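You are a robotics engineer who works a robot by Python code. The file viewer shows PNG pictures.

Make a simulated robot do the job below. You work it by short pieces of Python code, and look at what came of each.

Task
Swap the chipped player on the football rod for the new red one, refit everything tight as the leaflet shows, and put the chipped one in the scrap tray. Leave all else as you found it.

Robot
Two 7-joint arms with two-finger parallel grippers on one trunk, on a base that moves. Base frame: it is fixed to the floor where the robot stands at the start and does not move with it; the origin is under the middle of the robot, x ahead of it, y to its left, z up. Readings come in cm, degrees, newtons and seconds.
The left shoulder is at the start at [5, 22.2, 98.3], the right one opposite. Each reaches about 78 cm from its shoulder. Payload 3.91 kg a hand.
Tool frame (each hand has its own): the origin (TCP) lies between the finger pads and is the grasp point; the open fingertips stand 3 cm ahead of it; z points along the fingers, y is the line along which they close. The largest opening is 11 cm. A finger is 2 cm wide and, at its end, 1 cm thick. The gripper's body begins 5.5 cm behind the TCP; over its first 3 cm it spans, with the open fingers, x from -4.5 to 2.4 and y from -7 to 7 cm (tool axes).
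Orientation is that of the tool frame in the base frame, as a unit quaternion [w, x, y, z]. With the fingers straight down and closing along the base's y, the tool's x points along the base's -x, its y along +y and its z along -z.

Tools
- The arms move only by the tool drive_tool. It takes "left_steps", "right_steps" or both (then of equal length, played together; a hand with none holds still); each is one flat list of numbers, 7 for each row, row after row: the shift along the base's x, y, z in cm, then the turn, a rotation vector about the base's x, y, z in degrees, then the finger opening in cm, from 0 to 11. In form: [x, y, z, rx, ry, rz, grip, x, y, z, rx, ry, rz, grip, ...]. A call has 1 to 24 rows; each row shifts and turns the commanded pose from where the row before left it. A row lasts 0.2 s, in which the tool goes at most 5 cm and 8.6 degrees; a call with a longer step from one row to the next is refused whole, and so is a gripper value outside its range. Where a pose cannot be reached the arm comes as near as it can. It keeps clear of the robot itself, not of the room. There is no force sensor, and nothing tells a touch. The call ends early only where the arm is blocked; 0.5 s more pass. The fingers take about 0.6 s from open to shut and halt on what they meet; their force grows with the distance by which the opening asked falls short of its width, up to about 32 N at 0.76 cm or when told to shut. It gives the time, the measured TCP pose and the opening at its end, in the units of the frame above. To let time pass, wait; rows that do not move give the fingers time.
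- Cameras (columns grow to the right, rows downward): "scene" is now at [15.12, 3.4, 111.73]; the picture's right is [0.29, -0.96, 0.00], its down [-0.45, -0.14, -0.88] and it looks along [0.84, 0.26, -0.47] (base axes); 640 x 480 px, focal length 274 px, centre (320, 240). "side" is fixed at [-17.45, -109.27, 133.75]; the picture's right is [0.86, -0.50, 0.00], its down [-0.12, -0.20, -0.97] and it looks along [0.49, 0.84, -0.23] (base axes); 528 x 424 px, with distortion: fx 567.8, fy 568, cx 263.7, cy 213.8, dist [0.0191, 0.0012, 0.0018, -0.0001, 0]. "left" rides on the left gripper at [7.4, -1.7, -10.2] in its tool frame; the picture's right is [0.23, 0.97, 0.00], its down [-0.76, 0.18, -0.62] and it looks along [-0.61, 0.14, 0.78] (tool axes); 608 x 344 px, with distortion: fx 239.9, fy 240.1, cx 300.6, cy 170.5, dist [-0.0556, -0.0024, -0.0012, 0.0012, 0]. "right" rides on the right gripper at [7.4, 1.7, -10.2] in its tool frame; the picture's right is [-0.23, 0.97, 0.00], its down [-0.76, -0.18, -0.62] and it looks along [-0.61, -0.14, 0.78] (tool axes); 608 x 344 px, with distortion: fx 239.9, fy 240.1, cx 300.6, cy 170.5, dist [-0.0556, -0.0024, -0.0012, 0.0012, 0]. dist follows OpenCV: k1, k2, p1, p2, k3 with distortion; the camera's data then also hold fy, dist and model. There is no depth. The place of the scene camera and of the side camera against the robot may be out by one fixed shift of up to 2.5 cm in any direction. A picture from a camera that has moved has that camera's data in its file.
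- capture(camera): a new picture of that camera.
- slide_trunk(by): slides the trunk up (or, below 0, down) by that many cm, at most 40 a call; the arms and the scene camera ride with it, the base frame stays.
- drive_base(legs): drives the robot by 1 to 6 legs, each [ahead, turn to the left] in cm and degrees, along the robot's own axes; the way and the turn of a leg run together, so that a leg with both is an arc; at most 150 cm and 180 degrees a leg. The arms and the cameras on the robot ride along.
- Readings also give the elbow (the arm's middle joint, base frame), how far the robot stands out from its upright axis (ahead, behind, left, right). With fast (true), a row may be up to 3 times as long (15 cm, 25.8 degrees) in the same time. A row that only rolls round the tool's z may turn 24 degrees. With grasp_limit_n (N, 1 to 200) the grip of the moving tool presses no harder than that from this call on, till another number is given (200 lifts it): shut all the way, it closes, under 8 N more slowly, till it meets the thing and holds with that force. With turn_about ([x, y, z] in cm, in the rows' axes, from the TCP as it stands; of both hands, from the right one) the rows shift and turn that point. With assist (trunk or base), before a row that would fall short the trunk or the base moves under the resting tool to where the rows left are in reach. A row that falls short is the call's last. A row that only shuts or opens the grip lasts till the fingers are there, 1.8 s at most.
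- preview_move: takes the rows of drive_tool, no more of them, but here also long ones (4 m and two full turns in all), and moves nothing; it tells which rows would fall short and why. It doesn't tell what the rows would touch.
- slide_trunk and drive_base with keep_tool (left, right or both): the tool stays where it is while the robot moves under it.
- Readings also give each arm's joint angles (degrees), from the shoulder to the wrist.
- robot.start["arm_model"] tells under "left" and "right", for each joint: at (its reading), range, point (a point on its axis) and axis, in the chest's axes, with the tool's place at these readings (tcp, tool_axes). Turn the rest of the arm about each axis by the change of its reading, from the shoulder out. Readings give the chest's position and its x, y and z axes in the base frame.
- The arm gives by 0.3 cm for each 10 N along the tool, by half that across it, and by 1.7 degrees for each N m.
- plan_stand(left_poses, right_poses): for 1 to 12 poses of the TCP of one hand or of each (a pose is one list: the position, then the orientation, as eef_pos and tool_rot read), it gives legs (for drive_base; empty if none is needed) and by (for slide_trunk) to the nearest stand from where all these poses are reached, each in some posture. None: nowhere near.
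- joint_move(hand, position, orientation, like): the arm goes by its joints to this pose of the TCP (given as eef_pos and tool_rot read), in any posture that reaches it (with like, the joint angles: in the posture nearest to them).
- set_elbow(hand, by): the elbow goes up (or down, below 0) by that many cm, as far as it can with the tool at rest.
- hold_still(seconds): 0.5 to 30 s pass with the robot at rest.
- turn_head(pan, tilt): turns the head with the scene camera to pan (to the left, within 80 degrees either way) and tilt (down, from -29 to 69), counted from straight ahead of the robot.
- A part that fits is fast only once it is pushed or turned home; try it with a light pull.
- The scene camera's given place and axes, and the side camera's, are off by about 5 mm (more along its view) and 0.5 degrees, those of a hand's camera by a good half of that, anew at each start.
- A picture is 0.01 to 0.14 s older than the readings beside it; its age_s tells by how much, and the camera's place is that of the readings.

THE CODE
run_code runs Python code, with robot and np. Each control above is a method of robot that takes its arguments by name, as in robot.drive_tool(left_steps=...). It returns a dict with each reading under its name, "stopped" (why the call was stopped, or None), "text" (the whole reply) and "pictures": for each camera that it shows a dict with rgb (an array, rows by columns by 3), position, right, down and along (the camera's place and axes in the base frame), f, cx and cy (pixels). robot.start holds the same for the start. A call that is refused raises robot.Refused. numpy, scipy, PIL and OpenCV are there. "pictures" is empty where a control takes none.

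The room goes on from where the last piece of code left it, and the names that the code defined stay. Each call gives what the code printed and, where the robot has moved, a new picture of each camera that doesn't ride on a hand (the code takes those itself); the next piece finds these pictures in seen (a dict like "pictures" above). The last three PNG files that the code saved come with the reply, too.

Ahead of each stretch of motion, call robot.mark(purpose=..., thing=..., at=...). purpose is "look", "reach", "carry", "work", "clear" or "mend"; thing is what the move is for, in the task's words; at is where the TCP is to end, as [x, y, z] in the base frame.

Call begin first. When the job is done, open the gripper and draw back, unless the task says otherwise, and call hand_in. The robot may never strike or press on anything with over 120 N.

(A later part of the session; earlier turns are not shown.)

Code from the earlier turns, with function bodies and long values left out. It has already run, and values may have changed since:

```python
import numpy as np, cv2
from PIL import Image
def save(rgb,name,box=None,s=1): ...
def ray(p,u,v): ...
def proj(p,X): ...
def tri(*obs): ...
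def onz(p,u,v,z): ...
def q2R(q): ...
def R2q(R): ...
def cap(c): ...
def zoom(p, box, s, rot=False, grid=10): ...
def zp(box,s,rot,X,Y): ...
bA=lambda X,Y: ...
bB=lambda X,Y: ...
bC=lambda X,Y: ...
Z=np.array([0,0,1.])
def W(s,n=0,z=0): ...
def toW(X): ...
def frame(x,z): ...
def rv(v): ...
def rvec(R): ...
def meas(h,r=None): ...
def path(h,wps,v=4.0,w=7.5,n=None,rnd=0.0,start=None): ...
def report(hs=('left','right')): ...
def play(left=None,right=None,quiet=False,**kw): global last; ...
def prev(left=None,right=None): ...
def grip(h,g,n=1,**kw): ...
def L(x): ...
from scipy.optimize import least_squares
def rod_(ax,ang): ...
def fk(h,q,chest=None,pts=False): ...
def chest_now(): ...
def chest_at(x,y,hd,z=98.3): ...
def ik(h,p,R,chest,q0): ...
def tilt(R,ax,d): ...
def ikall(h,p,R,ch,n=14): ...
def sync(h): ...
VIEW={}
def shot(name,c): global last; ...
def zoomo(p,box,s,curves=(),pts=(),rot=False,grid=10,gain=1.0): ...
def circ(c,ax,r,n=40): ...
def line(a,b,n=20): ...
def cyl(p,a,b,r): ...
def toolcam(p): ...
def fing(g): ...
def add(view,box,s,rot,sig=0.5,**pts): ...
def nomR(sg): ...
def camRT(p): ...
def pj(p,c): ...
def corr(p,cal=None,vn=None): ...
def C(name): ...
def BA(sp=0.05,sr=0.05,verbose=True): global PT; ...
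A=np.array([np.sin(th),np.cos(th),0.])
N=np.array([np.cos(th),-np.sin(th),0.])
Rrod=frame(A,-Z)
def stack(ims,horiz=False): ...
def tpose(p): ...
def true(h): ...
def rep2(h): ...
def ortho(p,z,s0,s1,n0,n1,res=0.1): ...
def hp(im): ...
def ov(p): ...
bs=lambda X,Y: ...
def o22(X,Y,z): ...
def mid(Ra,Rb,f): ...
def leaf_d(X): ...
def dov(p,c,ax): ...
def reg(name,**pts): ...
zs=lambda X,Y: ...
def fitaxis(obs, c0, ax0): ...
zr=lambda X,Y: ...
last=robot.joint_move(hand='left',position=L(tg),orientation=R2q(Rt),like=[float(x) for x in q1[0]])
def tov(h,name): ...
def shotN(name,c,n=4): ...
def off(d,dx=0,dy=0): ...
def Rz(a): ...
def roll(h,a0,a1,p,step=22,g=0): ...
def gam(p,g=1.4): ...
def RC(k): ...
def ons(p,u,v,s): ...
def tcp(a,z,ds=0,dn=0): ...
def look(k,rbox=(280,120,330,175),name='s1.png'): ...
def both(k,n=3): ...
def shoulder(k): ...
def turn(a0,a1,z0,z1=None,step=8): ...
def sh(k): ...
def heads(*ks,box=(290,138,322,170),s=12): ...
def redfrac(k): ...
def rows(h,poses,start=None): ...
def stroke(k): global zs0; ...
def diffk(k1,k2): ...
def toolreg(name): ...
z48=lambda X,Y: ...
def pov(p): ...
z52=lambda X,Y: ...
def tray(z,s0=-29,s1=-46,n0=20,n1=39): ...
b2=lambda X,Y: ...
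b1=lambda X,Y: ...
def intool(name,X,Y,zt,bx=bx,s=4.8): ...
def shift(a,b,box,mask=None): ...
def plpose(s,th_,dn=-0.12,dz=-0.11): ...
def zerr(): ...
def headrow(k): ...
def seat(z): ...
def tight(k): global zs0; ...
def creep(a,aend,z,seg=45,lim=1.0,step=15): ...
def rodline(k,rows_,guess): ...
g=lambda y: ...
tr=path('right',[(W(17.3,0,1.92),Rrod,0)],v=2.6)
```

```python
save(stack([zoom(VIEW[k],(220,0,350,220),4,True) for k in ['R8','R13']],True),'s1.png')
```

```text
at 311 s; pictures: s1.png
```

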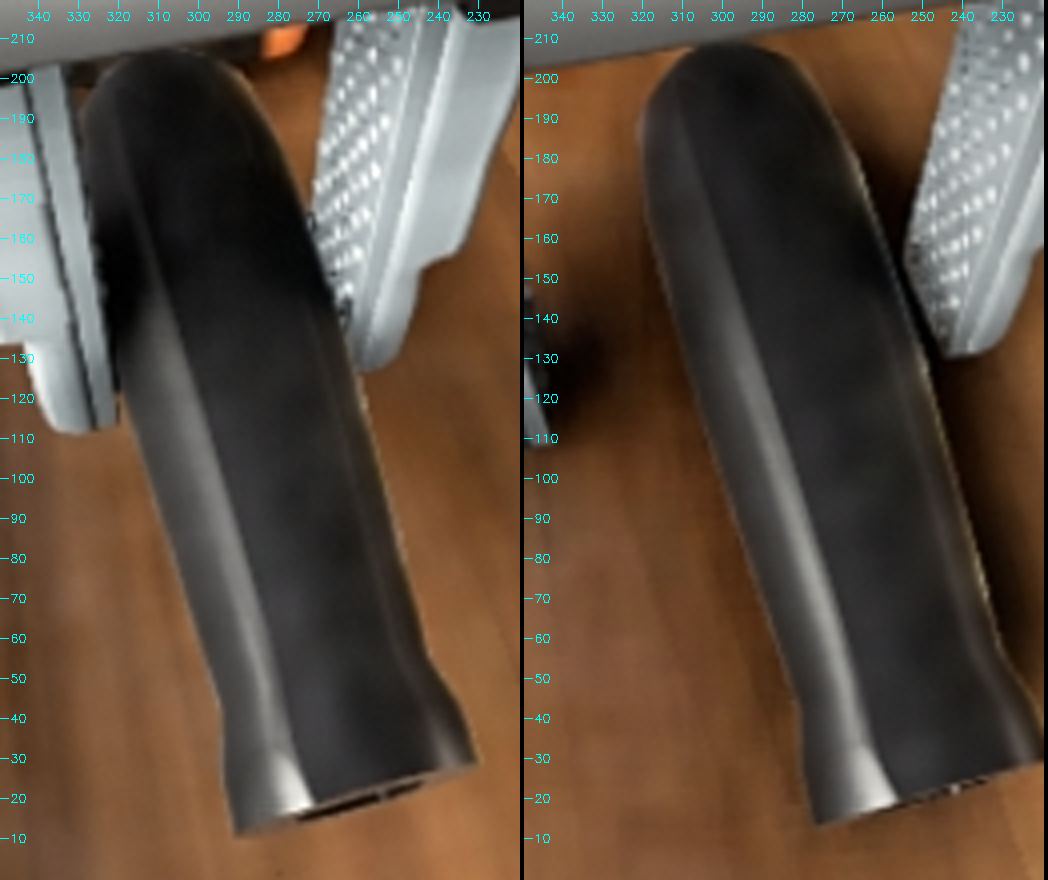

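```python
from scipy.ndimage import map_coordinates,gaussian_filter
def edgepts(k,poly,half=3.5,step=4):
    im=VIEW[k]['rgb'].astype(float);f=gaussian_filter(im[...,0]-im[...,2],0.5);out=[]
    poly=np.array(poly,float)
    for a,b in zip(poly[:-1],poly[1:]):
        Ln=np.linalg.norm(b-a);d=(b-a)/Ln;nn=np.array([d[1],-d[0]])
        for t in np.arange(step/2,Ln,step):
            c=a+d*t;ts=np.arange(-half,half+.01,.1);P_=c+ts[:,None]*nn
            v=map_coordinates(f,[P_[:,1],P_[:,0]],order=1);g_=np.abs(np.gradient(gaussian_filter(v,4)))
            if abs(v[0]-v[-1])<12: continue
            i=np.argmax(g_);w=g_*(g_>0.6*g_[i])*(abs(ts-ts[i])<1.5);out.append(c+nn*(w@ts)/w.sum())
    return np.array(out)
E={'R8':np.vstack([edgepts('R8',[(317,110),(306,80),(295,44),(294,25),(291.5,13)]),edgepts('R8',[(258,120),(250,85),(243,56),(235,42),(231,32)]),edgepts('R8',[(295,204),(287,194),(280,180),(274,166)])]),
   'R13':np.vstack([edgepts('R13',[(308,207),(317,199),(320,188),(319,168),(304,115),(292,80),(281,45),(280,28),(277,16)]),edgepts('R13',[(283,205),(273,194),(266,180)]),edgepts('R13',[(249,130),(240,95),(230,56),(222,41),(219,33)])])}
M={'R8':edgepts('R8',[(289,11.5),(278,14)],step=3),'R13':edgepts('R13',[(274,14),(260,17.5)],step=3)}
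M['R8']=np.vstack([M['R8'],edgepts('R8',[(242,24.5),(232,28)],step=3)]);M['R13']=np.vstack([M['R13'],edgepts('R13',[(232,25.5),(221,29)],step=3)])
def tcam(k):
    p=C(k);tp,tR=tpose(VIEW[k]);q=dict(p);q['position']=tR.T@(np.array(p['position'])-tp)
    for kk in ('right','down','along'): q[kk]=tR.T@np.array(p[kk])
    return q
TC=tcam('R8');print(np.round(TC['position'],2),np.round(tcam('R13')['position'],2))
kn=np.array([-4.9,-4.6,-4.1,-3.2,-2,-0.7,0.7,2.2,3.7,5.3,6.0,6.6])
xs=np.linspace(-4.9,6.6,116)
def hpose(v): # x,y,z,pitch,yaw in tool frame
    return np.array(v[:3]),rv([0,v[3],v[4]])
def silres(pts,v,r,cam=TC):
    c,R=hpose(v);out=[]
    rr=np.interp(xs,kn,r)
    for u in pts:
        o,d=ray(cam,*u);o=R.T@(o-c);d=R.T@d
        t=np.linspace(6,20,700);P_=o+t[:,None]*d
        e=np.hypot(P_[:,1],P_[:,2])-np.interp(P_[:,0],kn,r)+5*np.clip(P_[:,0]-6.6,0,9)+5*np.clip(-4.9-P_[:,0],0,9)
        i=np.argmin(e);out.append(e[i]/t[i]*240)
    return np.array(out)
r0=np.array([0.5,1.0,1.35,1.6,1.72,1.72,1.68,1.58,1.45,1.3,1.4,1.45])
z0=1.7
fr=least_squares(lambda q:np.r_[silres(E['R8'],[0,q[0],z0,0,q[1]],q[2:]),0.5*(q[2:]-r0)],np.r_[0,0,r0],diff_step=None,x_scale=0.1,loss='soft_l1',f_scale=0.4)
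print(fr.x.round(2),np.std(fr.fun).round(2));HR=fr.x[2:];v8=[0,fr.x[0],z0,0,fr.x[1]]
def rimres(pts,v,xm,cam=TC):
    c,R=hpose(v);ph=np.linspace(0,2*np.pi,721);X=c+(np.stack([np.full_like(ph,xm),HR[-1]*np.sin(ph),HR[-1]*np.cos(ph)],1))@R.T
    uv=proj(cam,X);return uv
for k in E: print(k,len(E[k]),M[k].round(1).tolist())
f13=least_squares(lambda q:np.r_[silres(E['R13'],q,HR),3*q[0]],[0,-0.7,1.8,0,0],x_scale=[.1,.1,.1,1,1],loss='soft_l1',f_scale=0.4)
print('R13 pose',f13.x.round(2),np.std(f13.fun).round(2),'ref',np.round(v8,2))
def showfit(k,v):
    c,R=hpose(v);ph=np.linspace(0,2*np.pi,60)
    im=Image.fromarray(VIEW[k]['rgb'][0:220,210:350]).resize((140*5,220*5),Image.BICUBIC);a=np.array(im)
    for x_,r_ in zip(kn,HR):
        uv=proj(TC,c+np.stack([np.full_like(ph,x_),r_*np.sin(ph),r_*np.cos(ph)],1)@R.T)
        cv2.polylines(a,[np.round((uv-[210,0]+.5)*5-.5).astype(np.int32)],False,(0,200,0),1)
    for u in E.get(k,[]): cv2.circle(a,tuple(np.round((u-[210,0]+.5)*5-.5).astype(int).tolist()),2,(255,0,255),-1)
    return a
Image.fromarray(np.hstack([showfit('R8',v8),showfit('R13',f13.x)])).save('s1.png')
```

```text
[  7.32   1.88 -10.25] [  7.32   1.89 -10.25]
[-0.    0.04  0.5   1.    1.2   1.56  1.71  1.64  1.7   1.51  1.37  1.23
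  1.38  1.36] 0.12
R8 58 [[287.4, 11.2], [284.7, 13.0], [282.0, 14.3], [278.4, 12.1], [240.0, 23.4], [237.2, 24.4], [234.4, 25.5], [231.7, 26.9]]
R13 64 [[272.3, 13.5], [269.5, 14.4], [266.6, 15.3], [263.6, 15.8], [260.7, 16.3], [230.4, 25.5], [227.6, 26.5], [224.7, 27.4], [221.8, 27.9]]
R13 pose [ 0.04 -0.66  1.8  -2.91  0.21] 0.79 ref [ 0.   -0.    1.7   0.    0.04]
at 311 s; pictures: s1.png
```

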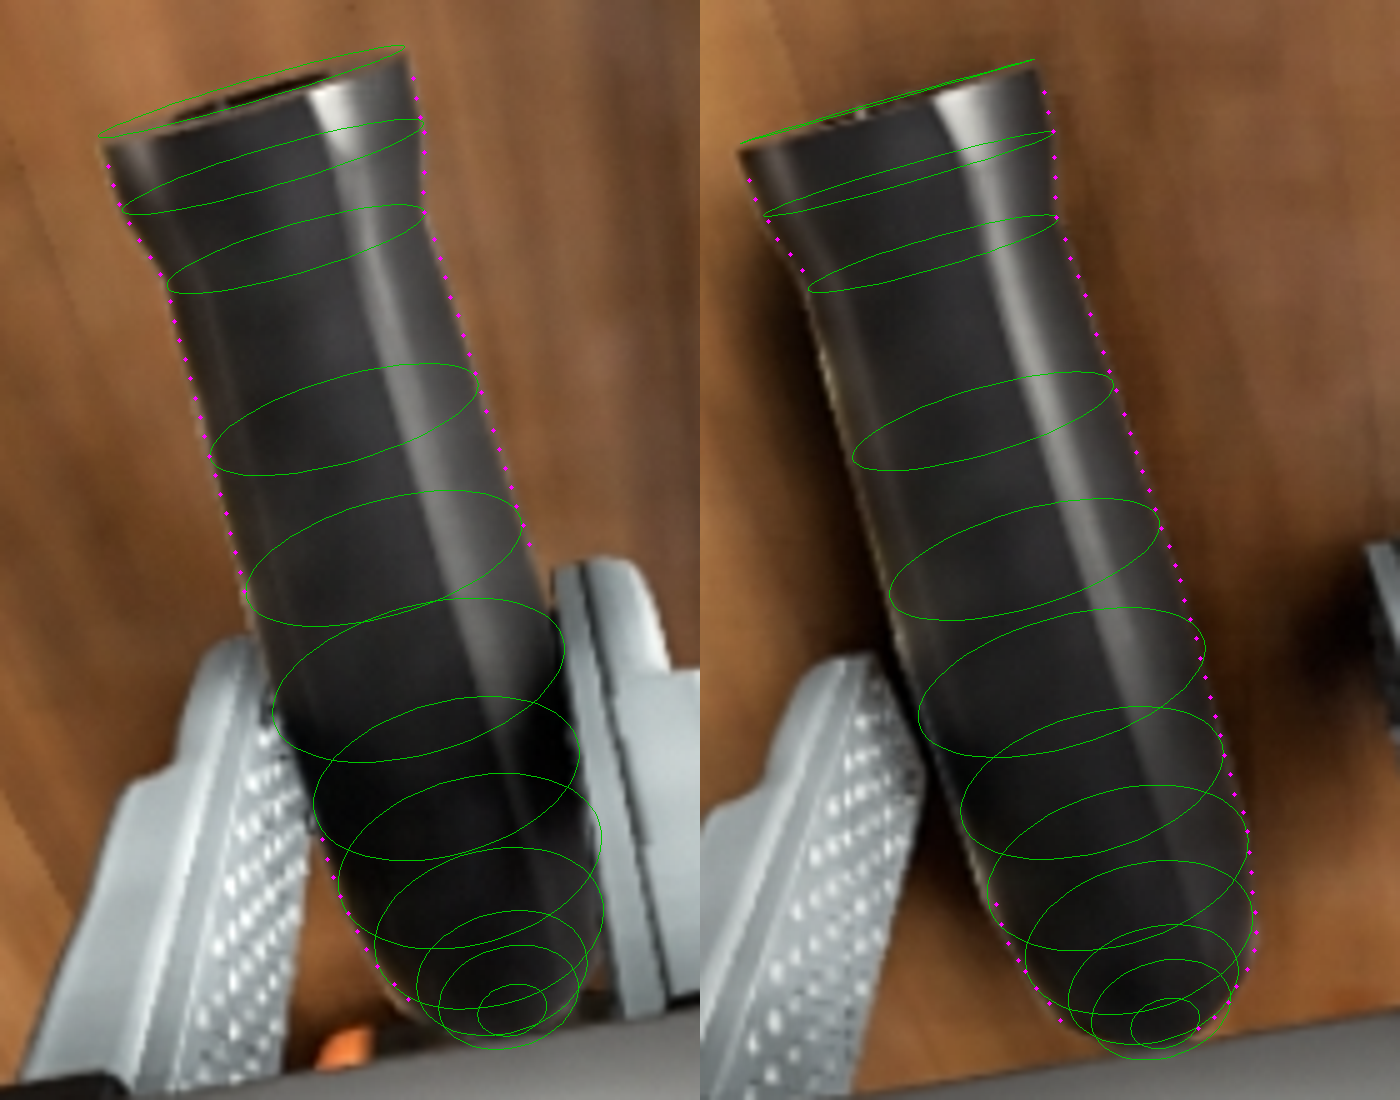

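```python
robot.mark(purpose='clear',thing='rubber bumper, now home',at=L(W(17.6,0,6.2)))
play(right=[(W(18.0,0,1.92),Rrod,3.0),(W(17.9,0,1.92),Rrod,4.8)],quiet=True)
shotN('R102','right',3)
print('released: bumper vs R15',shift('R15','R102',(274,138,320,176)),'player head vs R15',shift('R15','R102',(312,50,362,104)))
save(stack([zoom(VIEW[k],(225,40,350,190),5,True) for k in ['R15','R102']],True),'s1.png')
Rg=Rrod@rv([0,-2.6,0]);Pg=W(-14,-8,-3.95)+Rrod@np.array([0.0,-0.66,1.8])-Rg@np.array([0,0,1.7])
print(toW(Pg),toW(VIEW['R13']['tp']),toW(VIEW['R9']['tp']))
tr=path('right',[(W(17.4,0,6.4),Rrod,5),(W(-11,-8.2,4.5),Rg,5.2),(Pg+4.2*Z,Rg,5.2),(Pg,Rg,5.2)],v=3.4,rnd=1.8)
print(len(tr),[toW(t[0]).round(1).tolist() for t in tr]);prev(right=tr)
```

```text
released: bumper vs R15 (0.06, -1.62) player head vs R15 (-0.62, -0.94)
[-13.92  -8.66  -4.05] [-13.96  -8.05  -3.99] [-13.96  -8.06  -3.98]
15 [[17.8, 0.0, 3.1], [17.4, -0.0, 5.4], [15.1, -0.7, 6.2], [11.9, -1.6, 6.0], [8.7, -2.5, 5.8], [5.6, -3.4, 5.6], [2.4, -4.3, 5.4], [-0.8, -5.2, 5.2], [-3.9, -6.2, 5.0], [-7.1, -7.1, 4.8], [-10.2, -8.0, 4.4], [-12.4, -8.4, 2.4], [-13.8, -8.6, -0.5], [-13.9, -8.7, -2.9], [-13.9, -8.7, -4.0]]
every row is in reach
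at 312 s; pictures: scene, side, s1.png
```

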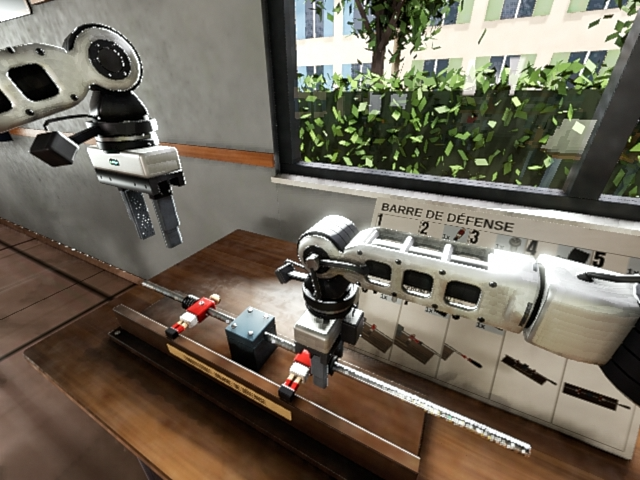

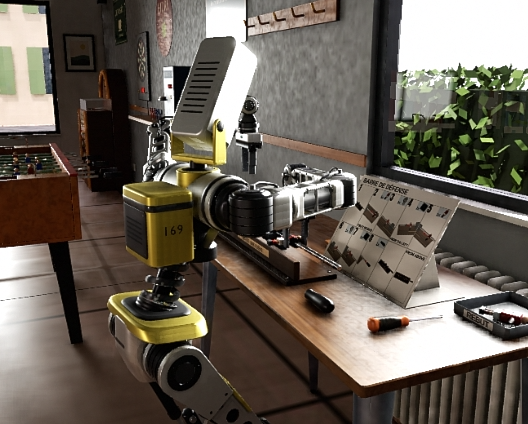

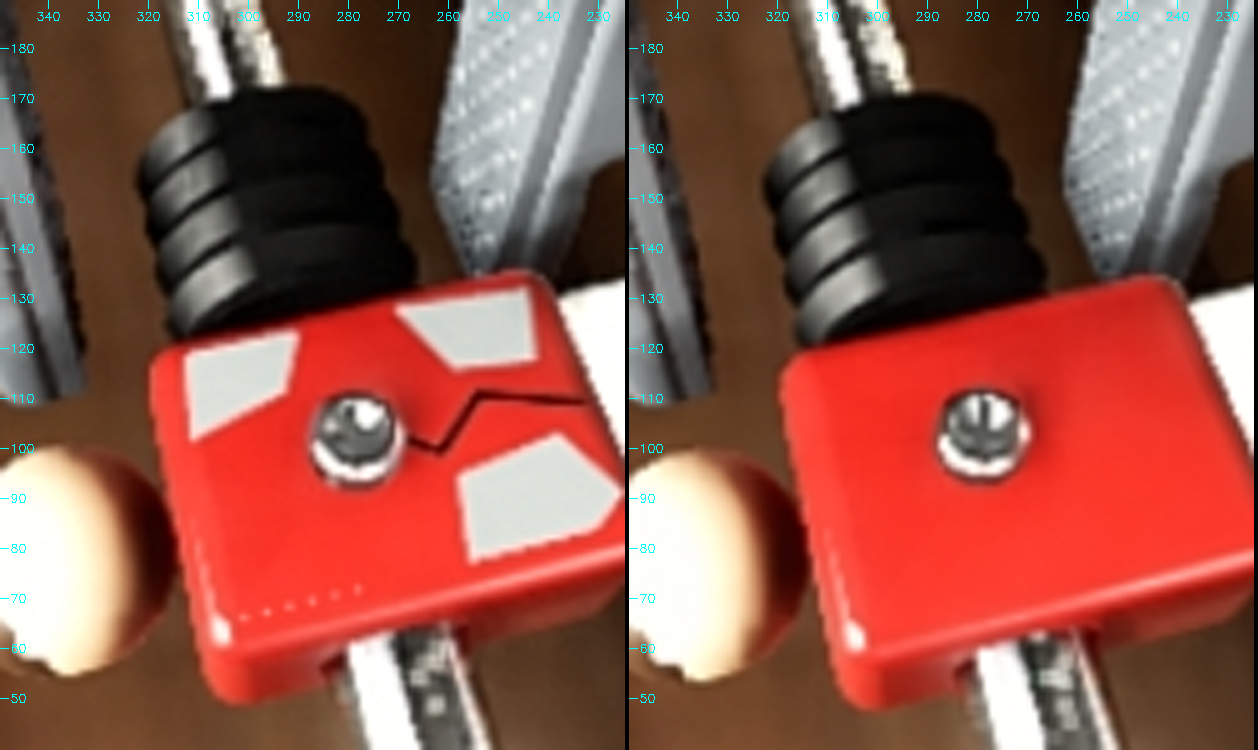

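```python
robot.mark(purpose='reach',thing='handle of the rod',at=L(Pg))
play(right=tr)
shotN('R103','right',4)
print('mouth',shift('R8','R103',(226,6,298,60)),'butt',shift('R10','R103',(280,180,330,203)))
save(stack([zoom(VIEW[k],(220,0,350,220),4,True) for k in ['R8','R103']],True),'s1.png')
```

```text
t 315.7
right pos [61.28 -1.27 83.24] rod [-13.9   -8.71  -4.16] err(s,n,z) [ 0.02 -0.05 -0.11] rot err [-0.01 -0.31 -0.02] grip 5.12 q [81.4, 55.6, -97.5, 138.9, -104.3, 86.7, 4.4] elb [58.22, -28.81, 105.53]
mouth (0.0, -1.19) butt (3.69, -0.62)
at 316 s; pictures: scene, side, s1.png
```

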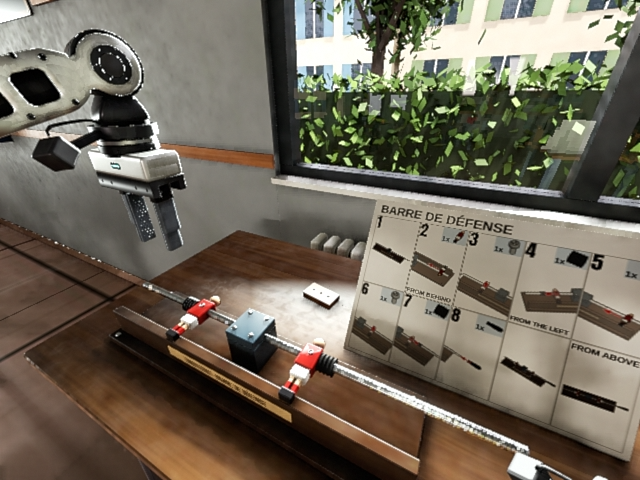

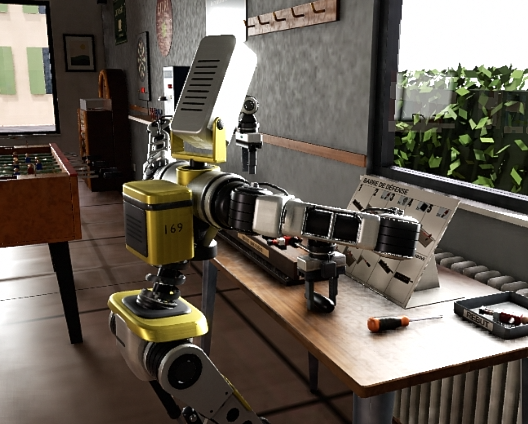

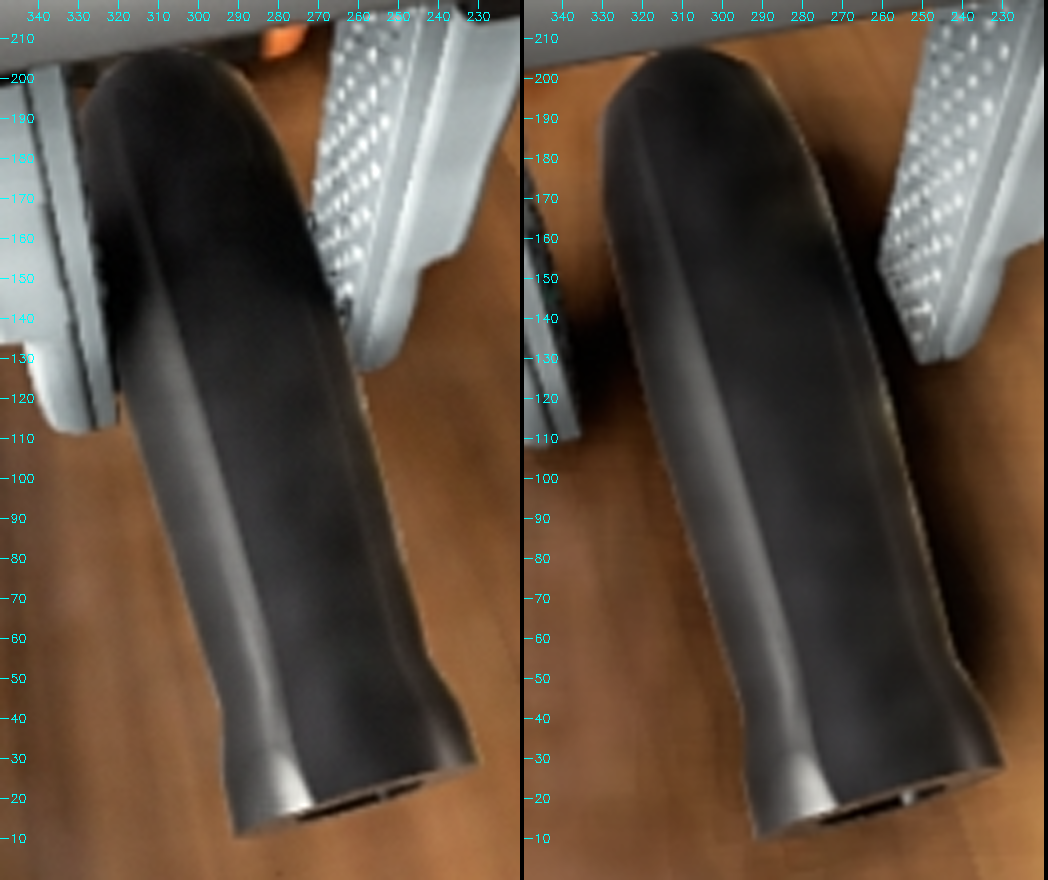

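```python
grip('right',0)
shotN('R104','right',2)
print('mouth',shift('R8','R104',(226,6,298,60)))
if 3.0<last['right_grip_width']<3.5:
    robot.mark(purpose='carry',thing='handle to the rod end',at=L(W(-15.1,0,1.8)))
    play(right=path('right',[(Pg+2.5*Z-0.4*A,Rg,0),(W(-15.6,-3,1.7),Rrod,0),(W(-15.4,0,1.8),Rrod,0),(W(-15.1,0,1.8),Rrod,0)],v=2.4,rnd=1.5))
    shotN('R105','right',5);shotN('S105','scene',4);shotN('D105','side',5)
    print('mouth',shift('R8','R105',(226,6,298,60)))
    save(stack([zoom(VIEW[k],(220,0,350,220),3.5,True) for k in ['R8','R7','R105']],True),'s1.png')
    save(stack([zoom(VIEW[k],(495,415,590,480),7) for k in ['S7','S105']],True),'s2.png')
    save(stack([zoom(VIEW[k],(315,245,380,295),11) for k in ['D7','D105']],True),'s3.png')
```

```text
t 316.7
right pos [61.23 -1.27 83.24] rod [-13.9   -8.76  -4.16] err(s,n,z) [ 0.02 -0.1  -0.11] rot err [-0.01 -0.31 -0.02] grip 3.05 q [81.4, 55.7, -97.5, 139.0, -104.4, 86.7, 4.4] elb [58.22, -28.81, 105.53]
mouth (-0.25, -1.0)
t 318.8
right pos [69.84 -3.59 89.18] rod [-15.21   0.06   1.78] err(s,n,z) [-0.11  0.06 -0.02] rot err [-0.28 -0.55 -0.03] grip 3.05 q [88.2, 58.0, -88.9, 123.7, -91.7, 90.1, -14.4] elb [57.42, -29.93, 108.2]
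mouth (-0.31, -0.5)
at 319 s; pictures: scene, side, s1.png, s2.png, s3.png
```

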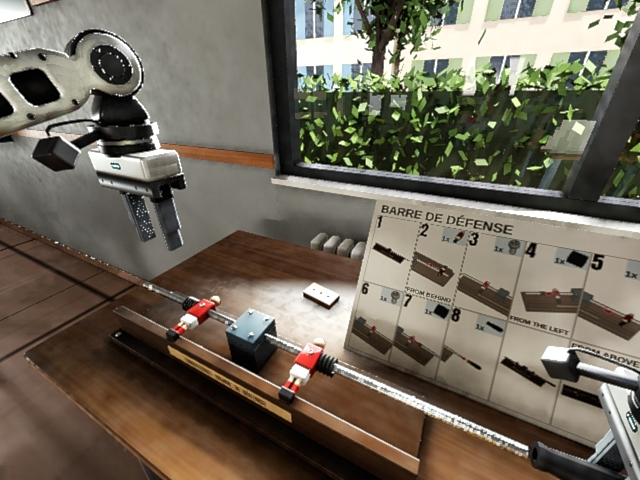

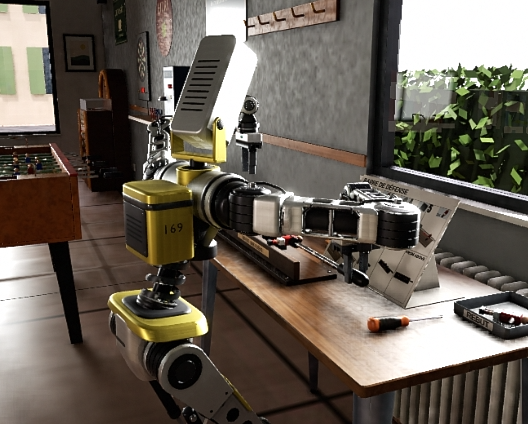

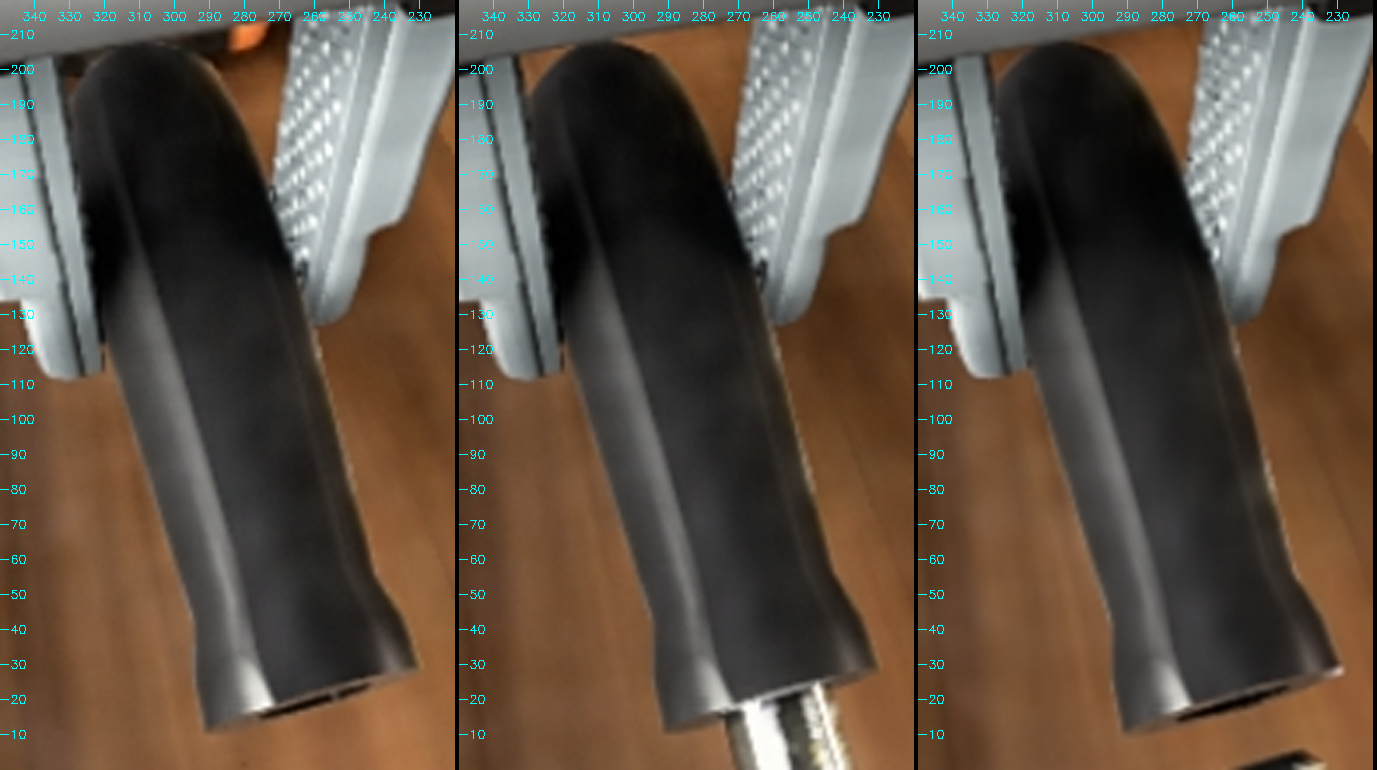

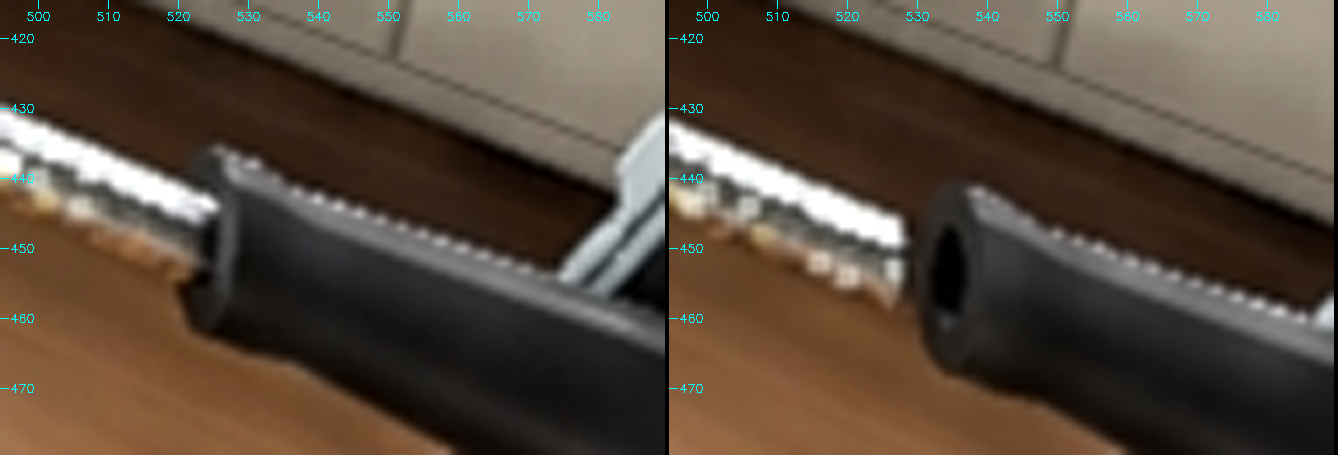

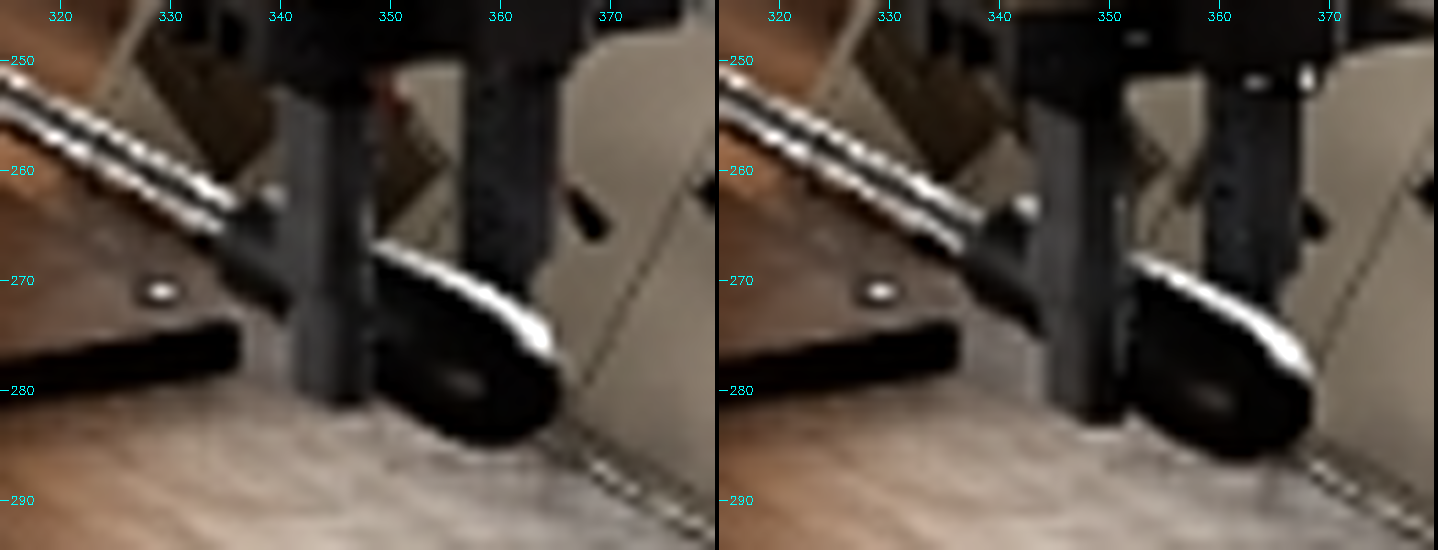

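```python
def shift2(a,b,box,c=(0,0)):
    x0,y0,x1,y1=box
    f=lambda p:cv2.GaussianBlur(np.log(p['rgb'].astype(np.float32).mean(2)+20),(0,0),0.7)
    A_,B_=f(VIEW[a]),f(VIEW[b]);yy,xx=np.mgrid[y0:y1,x0:x1].astype(np.float32);T=A_[y0:y1,x0:x1]
    def res(d):
        w=cv2.remap(B_,xx+np.float32(d[0]),yy+np.float32(d[1]),cv2.INTER_CUBIC,borderMode=cv2.BORDER_REPLICATE);return np.sum(((w-w.mean())-(T-T.mean()))**2)
    _,i,j=min((res((c[0]+i,c[1]+j)),c[0]+i,c[1]+j) for i in np.arange(-4,4.1,.5) for j in np.arange(-4,4.1,.5))
    _,i,j=min((res((i+u,j+v)),i+u,j+v) for u in np.arange(-.5,.51,.0625) for v in np.arange(-.5,.51,.0625))
    return np.array([i,j])
def jac(k,X):
    p=C(k);u0=proj(p,X)[0];return np.stack([(proj(p,X+0.1*d)[0]-u0)*10 for d in (A,N,Z)],1)
Xm=W(-7.5,0,0.1);Xb=W(-17.5,0,0.1)
sm=shift2('S7','S105',(526,432,548,470),(9,4));sb=shift2('S7','S105',(470,405,500,445));sb2=shift2('S7','S105',(520,405,580,428))
print('scene handle',sm,'bg',sb,sb2);Js=jac('S7',Xm);print(Js.round(2))
dm=shift2('D7','D105',(350,266,368,288),(3,1));df=shift2('D7','D105',(335,259,343,274),(3,1));db=shift2('D7','D105',(300,262,338,284));print('side butt',dm,'flange',df,'bg',db);Jd=jac('D7',Xb);print(Jd.round(2))
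for k in ['R5','R6','R7','R105']: print(k,toW(tpose(VIEW[k])[0]).round(2),rvec(tpose(VIEW[k])[1]@Rrod.T).round(2))
save(stack([zoom(VIEW[k],(222,0,300,50),9,True) for k in ['R7','R105']],True),'s1.png')
save(zoom(VIEW['S105'],(505,430,555,475),22),'s2.png')
```

```text
scene handle [13.5     6.5625] bg [-4.      0.1875] [-0.875  1.25 ]
[[-10.09  -1.03   2.92]
 [ -4.39  -8.61  -4.44]]
side butt [2.875 1.25 ] flange [2.75   0.9375] bg [ 0.125  -0.0625]
[[-2.22  3.46  0.15]
 [-1.23 -0.53 -3.85]]
R5 [-6.7  -0.12  2.04] [-0.22 -0.18  0.02]
R6 [-8.2   0.02  1.93] [-0.12 -0.17  0.25]
R7 [-14.12  -0.03   1.83] [-0.07 -0.28  0.3 ]
R105 [-15.23   0.03   1.97] [-0.14 -0.42 -0.02]
at 319 s; pictures: s1.png, s2.png
```

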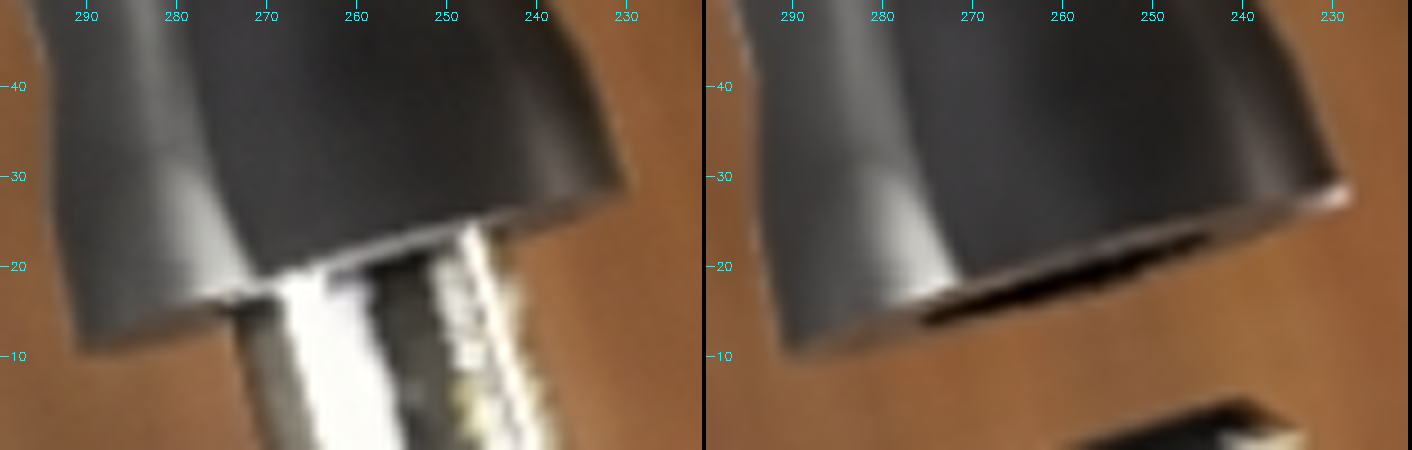

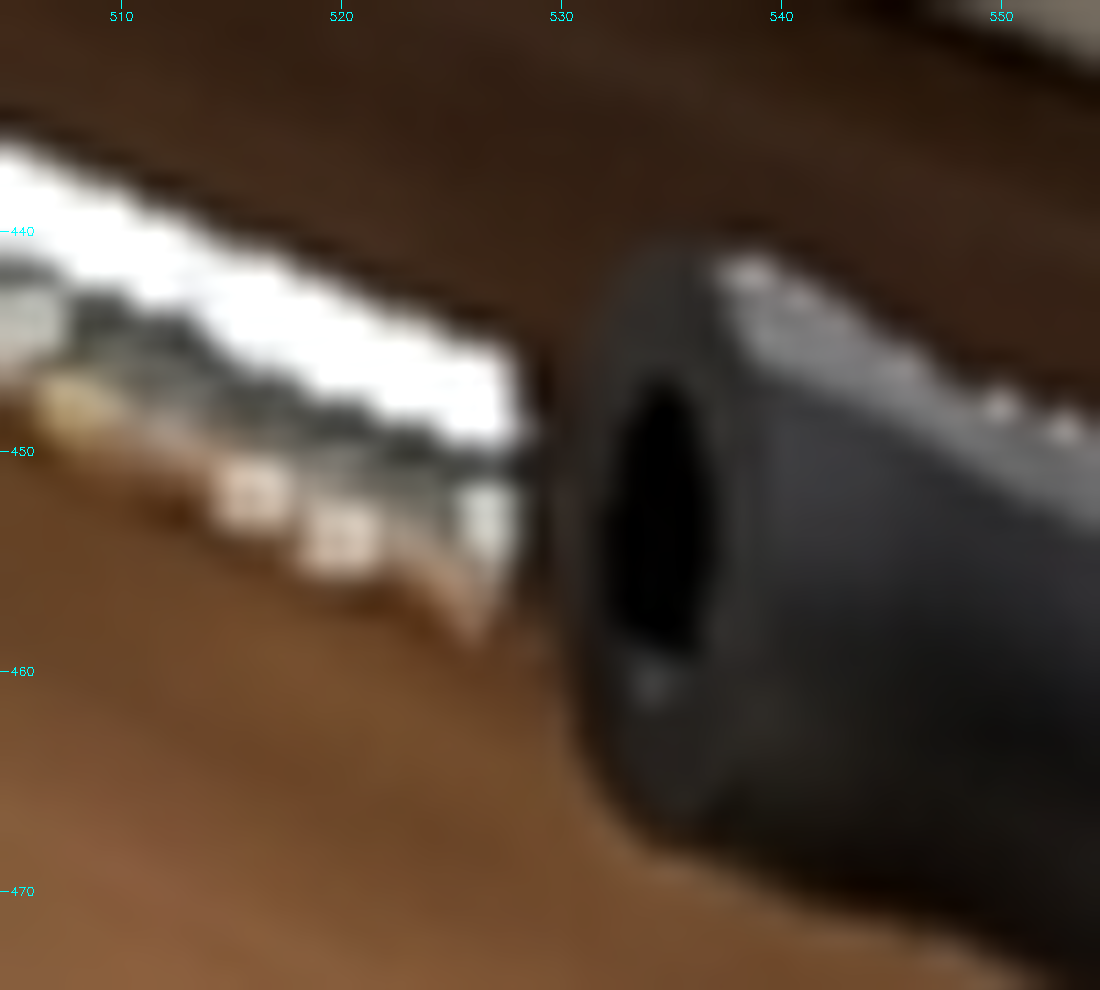

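```python
robot.mark(purpose='work',thing='push the handle home on the rod',at=L(W(-6.3,0,1.8)))
play(right=[(W(s,-0.07,1.8),Rrod,0) for s in (-14.8,-14.45,-14.1,-13.7,-13.3)])
shotN('R106','right',3)
print('mouth',shift('R105','R106',(275,12,298,60)),shift('R105','R106',(226,26,250,60)))
save(stack([zoom(VIEW[k],(220,0,350,220),3.5,True) for k in ['R7','R106']],True),'s1.png')
```

```text
t 320.7
right pos [69.83 -1.92 89.18] rod [-13.56  -0.14   1.78] err(s,n,z) [-0.26 -0.07 -0.02] rot err [-0.33 -0.14  0.13] grip 3.05 q [88.0, 54.3, -88.8, 122.7, -91.5, 90.5, -11.7] elb [58.73, -28.39, 107.93]
mouth (-0.12, -0.19) (0.06, -0.12)
at 321 s; pictures: scene, side, s1.png
```

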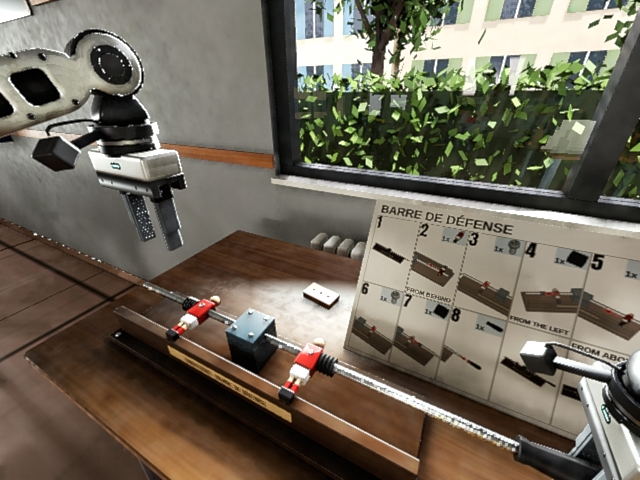

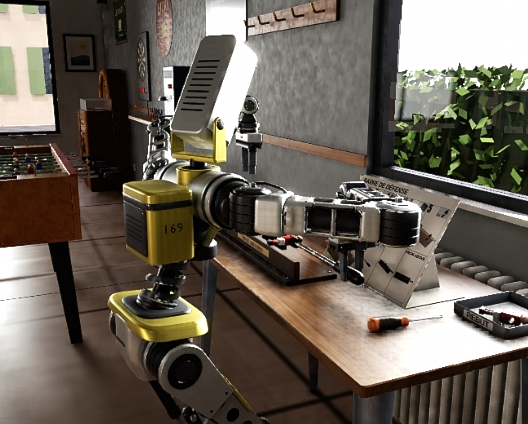

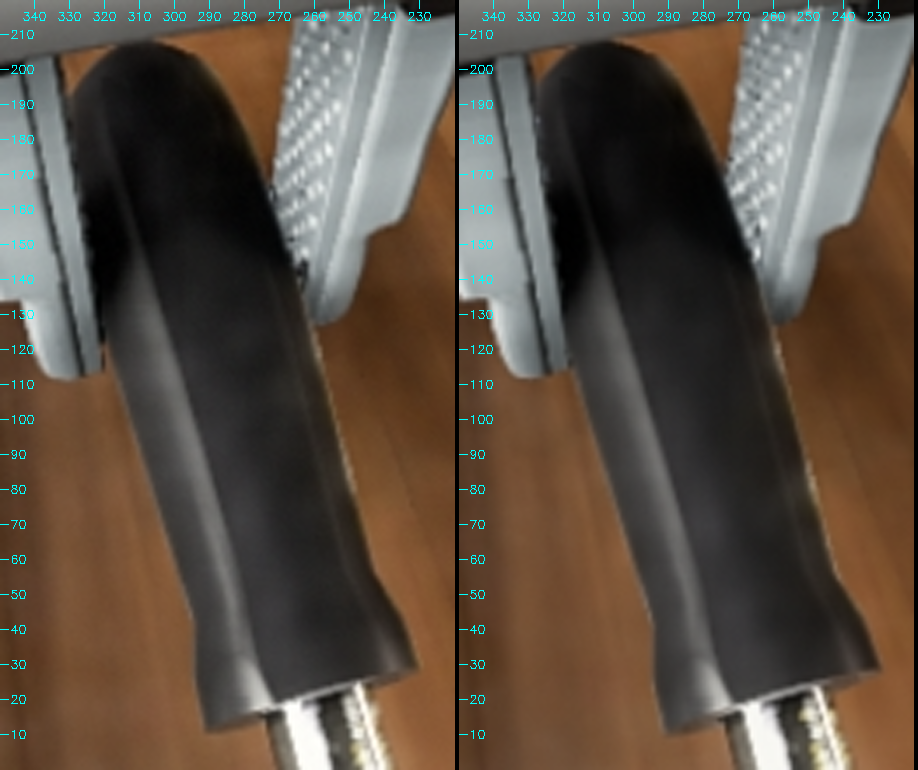

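```python
play(right=path('right',[(W(-6.5,-0.03,1.8),Rrod,0)],v=1.3))
shotN('R107','right',4);shotN('S107','scene',3);shotN('D107','side',4)
print('mouth',shift('R5','R107',(275,12,298,60)),shift('R5','R107',(226,26,250,60)))
save(stack([zoom(VIEW[k],(0,0,608,250),2,True) for k in ['R5','R107']],False),'s1.png')
save(stack([zoom(VIEW[k],(400,380,560,480),4.2) for k in ['S2','S107']],True),'s2.png')
```

```text
t 323.8
right pos [70.69  4.88 89.26] rod [-6.7  -0.07  1.86] err(s,n,z) [-0.2  -0.04  0.06] rot err [-0.33 -0.14  0.13] grip 3.05 q [89.3, 40.5, -89.9, 116.9, -90.9, 90.2, -3.7] elb [63.5, -22.94, 108.34]
mouth (-0.19, -0.44) (-0.94, -1.12)
at 324 s; pictures: scene, side, s1.png, s2.png
```

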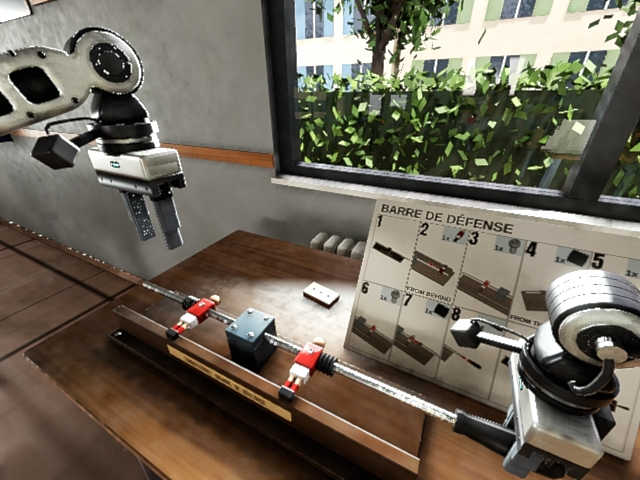

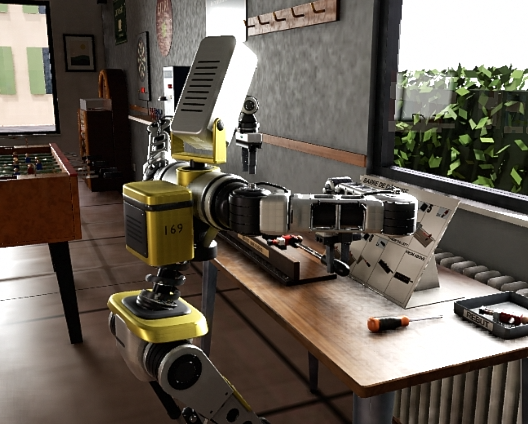

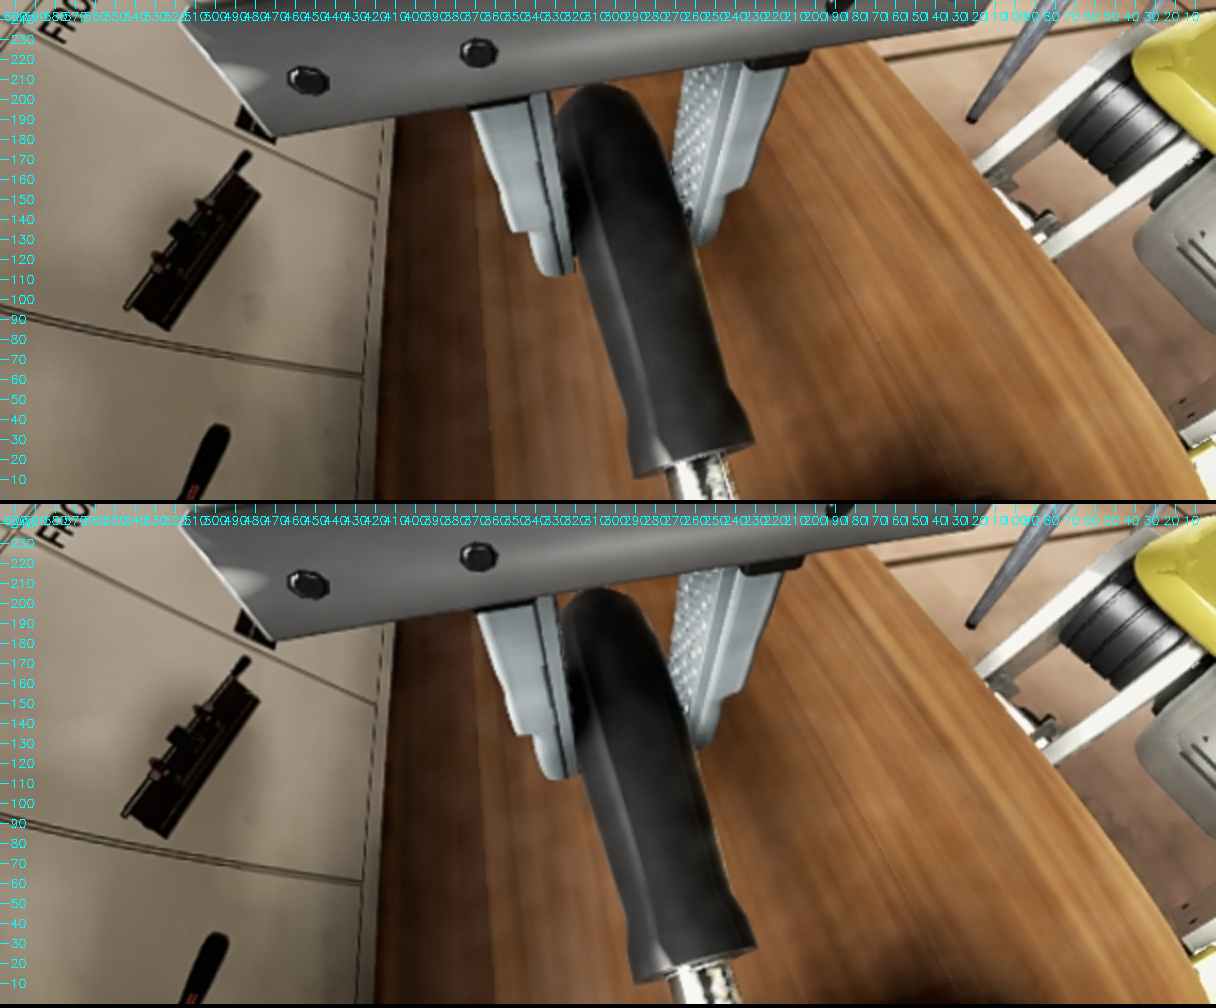

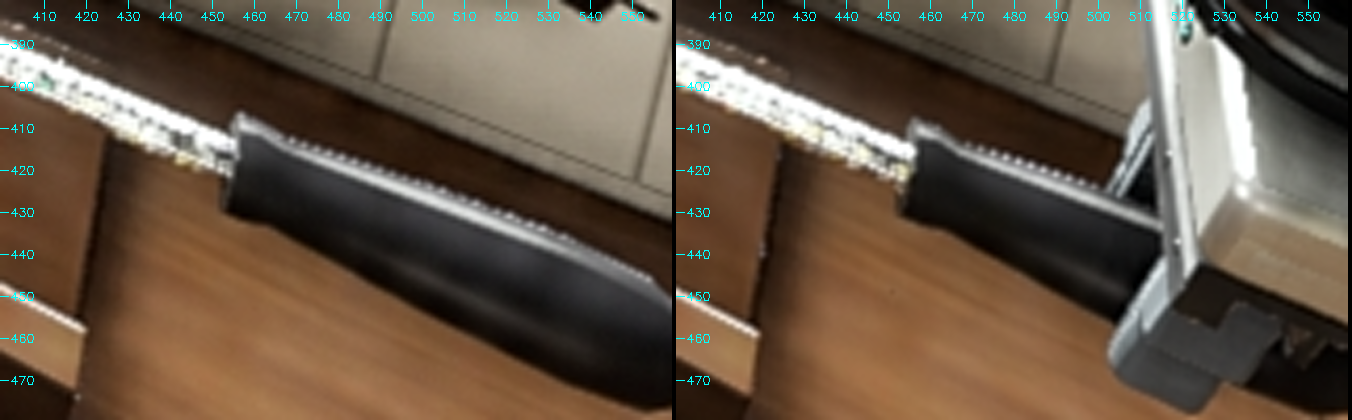

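```python
def rel(k):
    h=shift2('S2',k,(450,404,480,436));b=shift2('S2',k,(405,440,430,478));b2=shift2('S2',k,(478,380,500,402));return h,b,b2,((h-(b+b2)/2)[0]/-8.4).round(2)
print('before',rel('S107'),shift('R5','R107',(470,75,560,180)))
play(right=[(W(s,-0.03,1.8),Rrod,0) for s in (-6.25,-6.05,-5.9,-5.9)])
shotN('R108','right',4);shotN('S108','scene',3)
print('mouth in hand',shift('R107','R108',(275,12,298,60)),'bg',shift('R5','R108',(470,75,560,180)))
print('after',rel('S108'))
save(stack([zoom(VIEW[k],(400,380,560,480),4.2) for k in ['S2','S108']],True),'s2.png')
```

```text
before (array([0.0625, 1.    ]), array([-0.5  ,  1.125]), array([-0.5625,  0.9375]), np.float64(-0.07)) (0.75, -1.19)
t 324.9
right pos [70.7   5.08 89.29] rod [-6.5  -0.08  1.89] err(s,n,z) [-0.6  -0.05  0.09] rot err [-0.33 -0.14  0.13] grip 3.05 q [89.3, 39.9, -89.9, 116.6, -90.9, 90.4, -3.5] elb [63.71, -22.74, 108.35]
mouth in hand (0.06, 0.0) bg (0.75, 0.06)
after (array([-0.9375,  0.875 ]), array([-1.125 ,  0.6875]), array([-1.   ,  0.625]), np.float64(-0.01))
at 326 s; pictures: scene, side, s2.png
```

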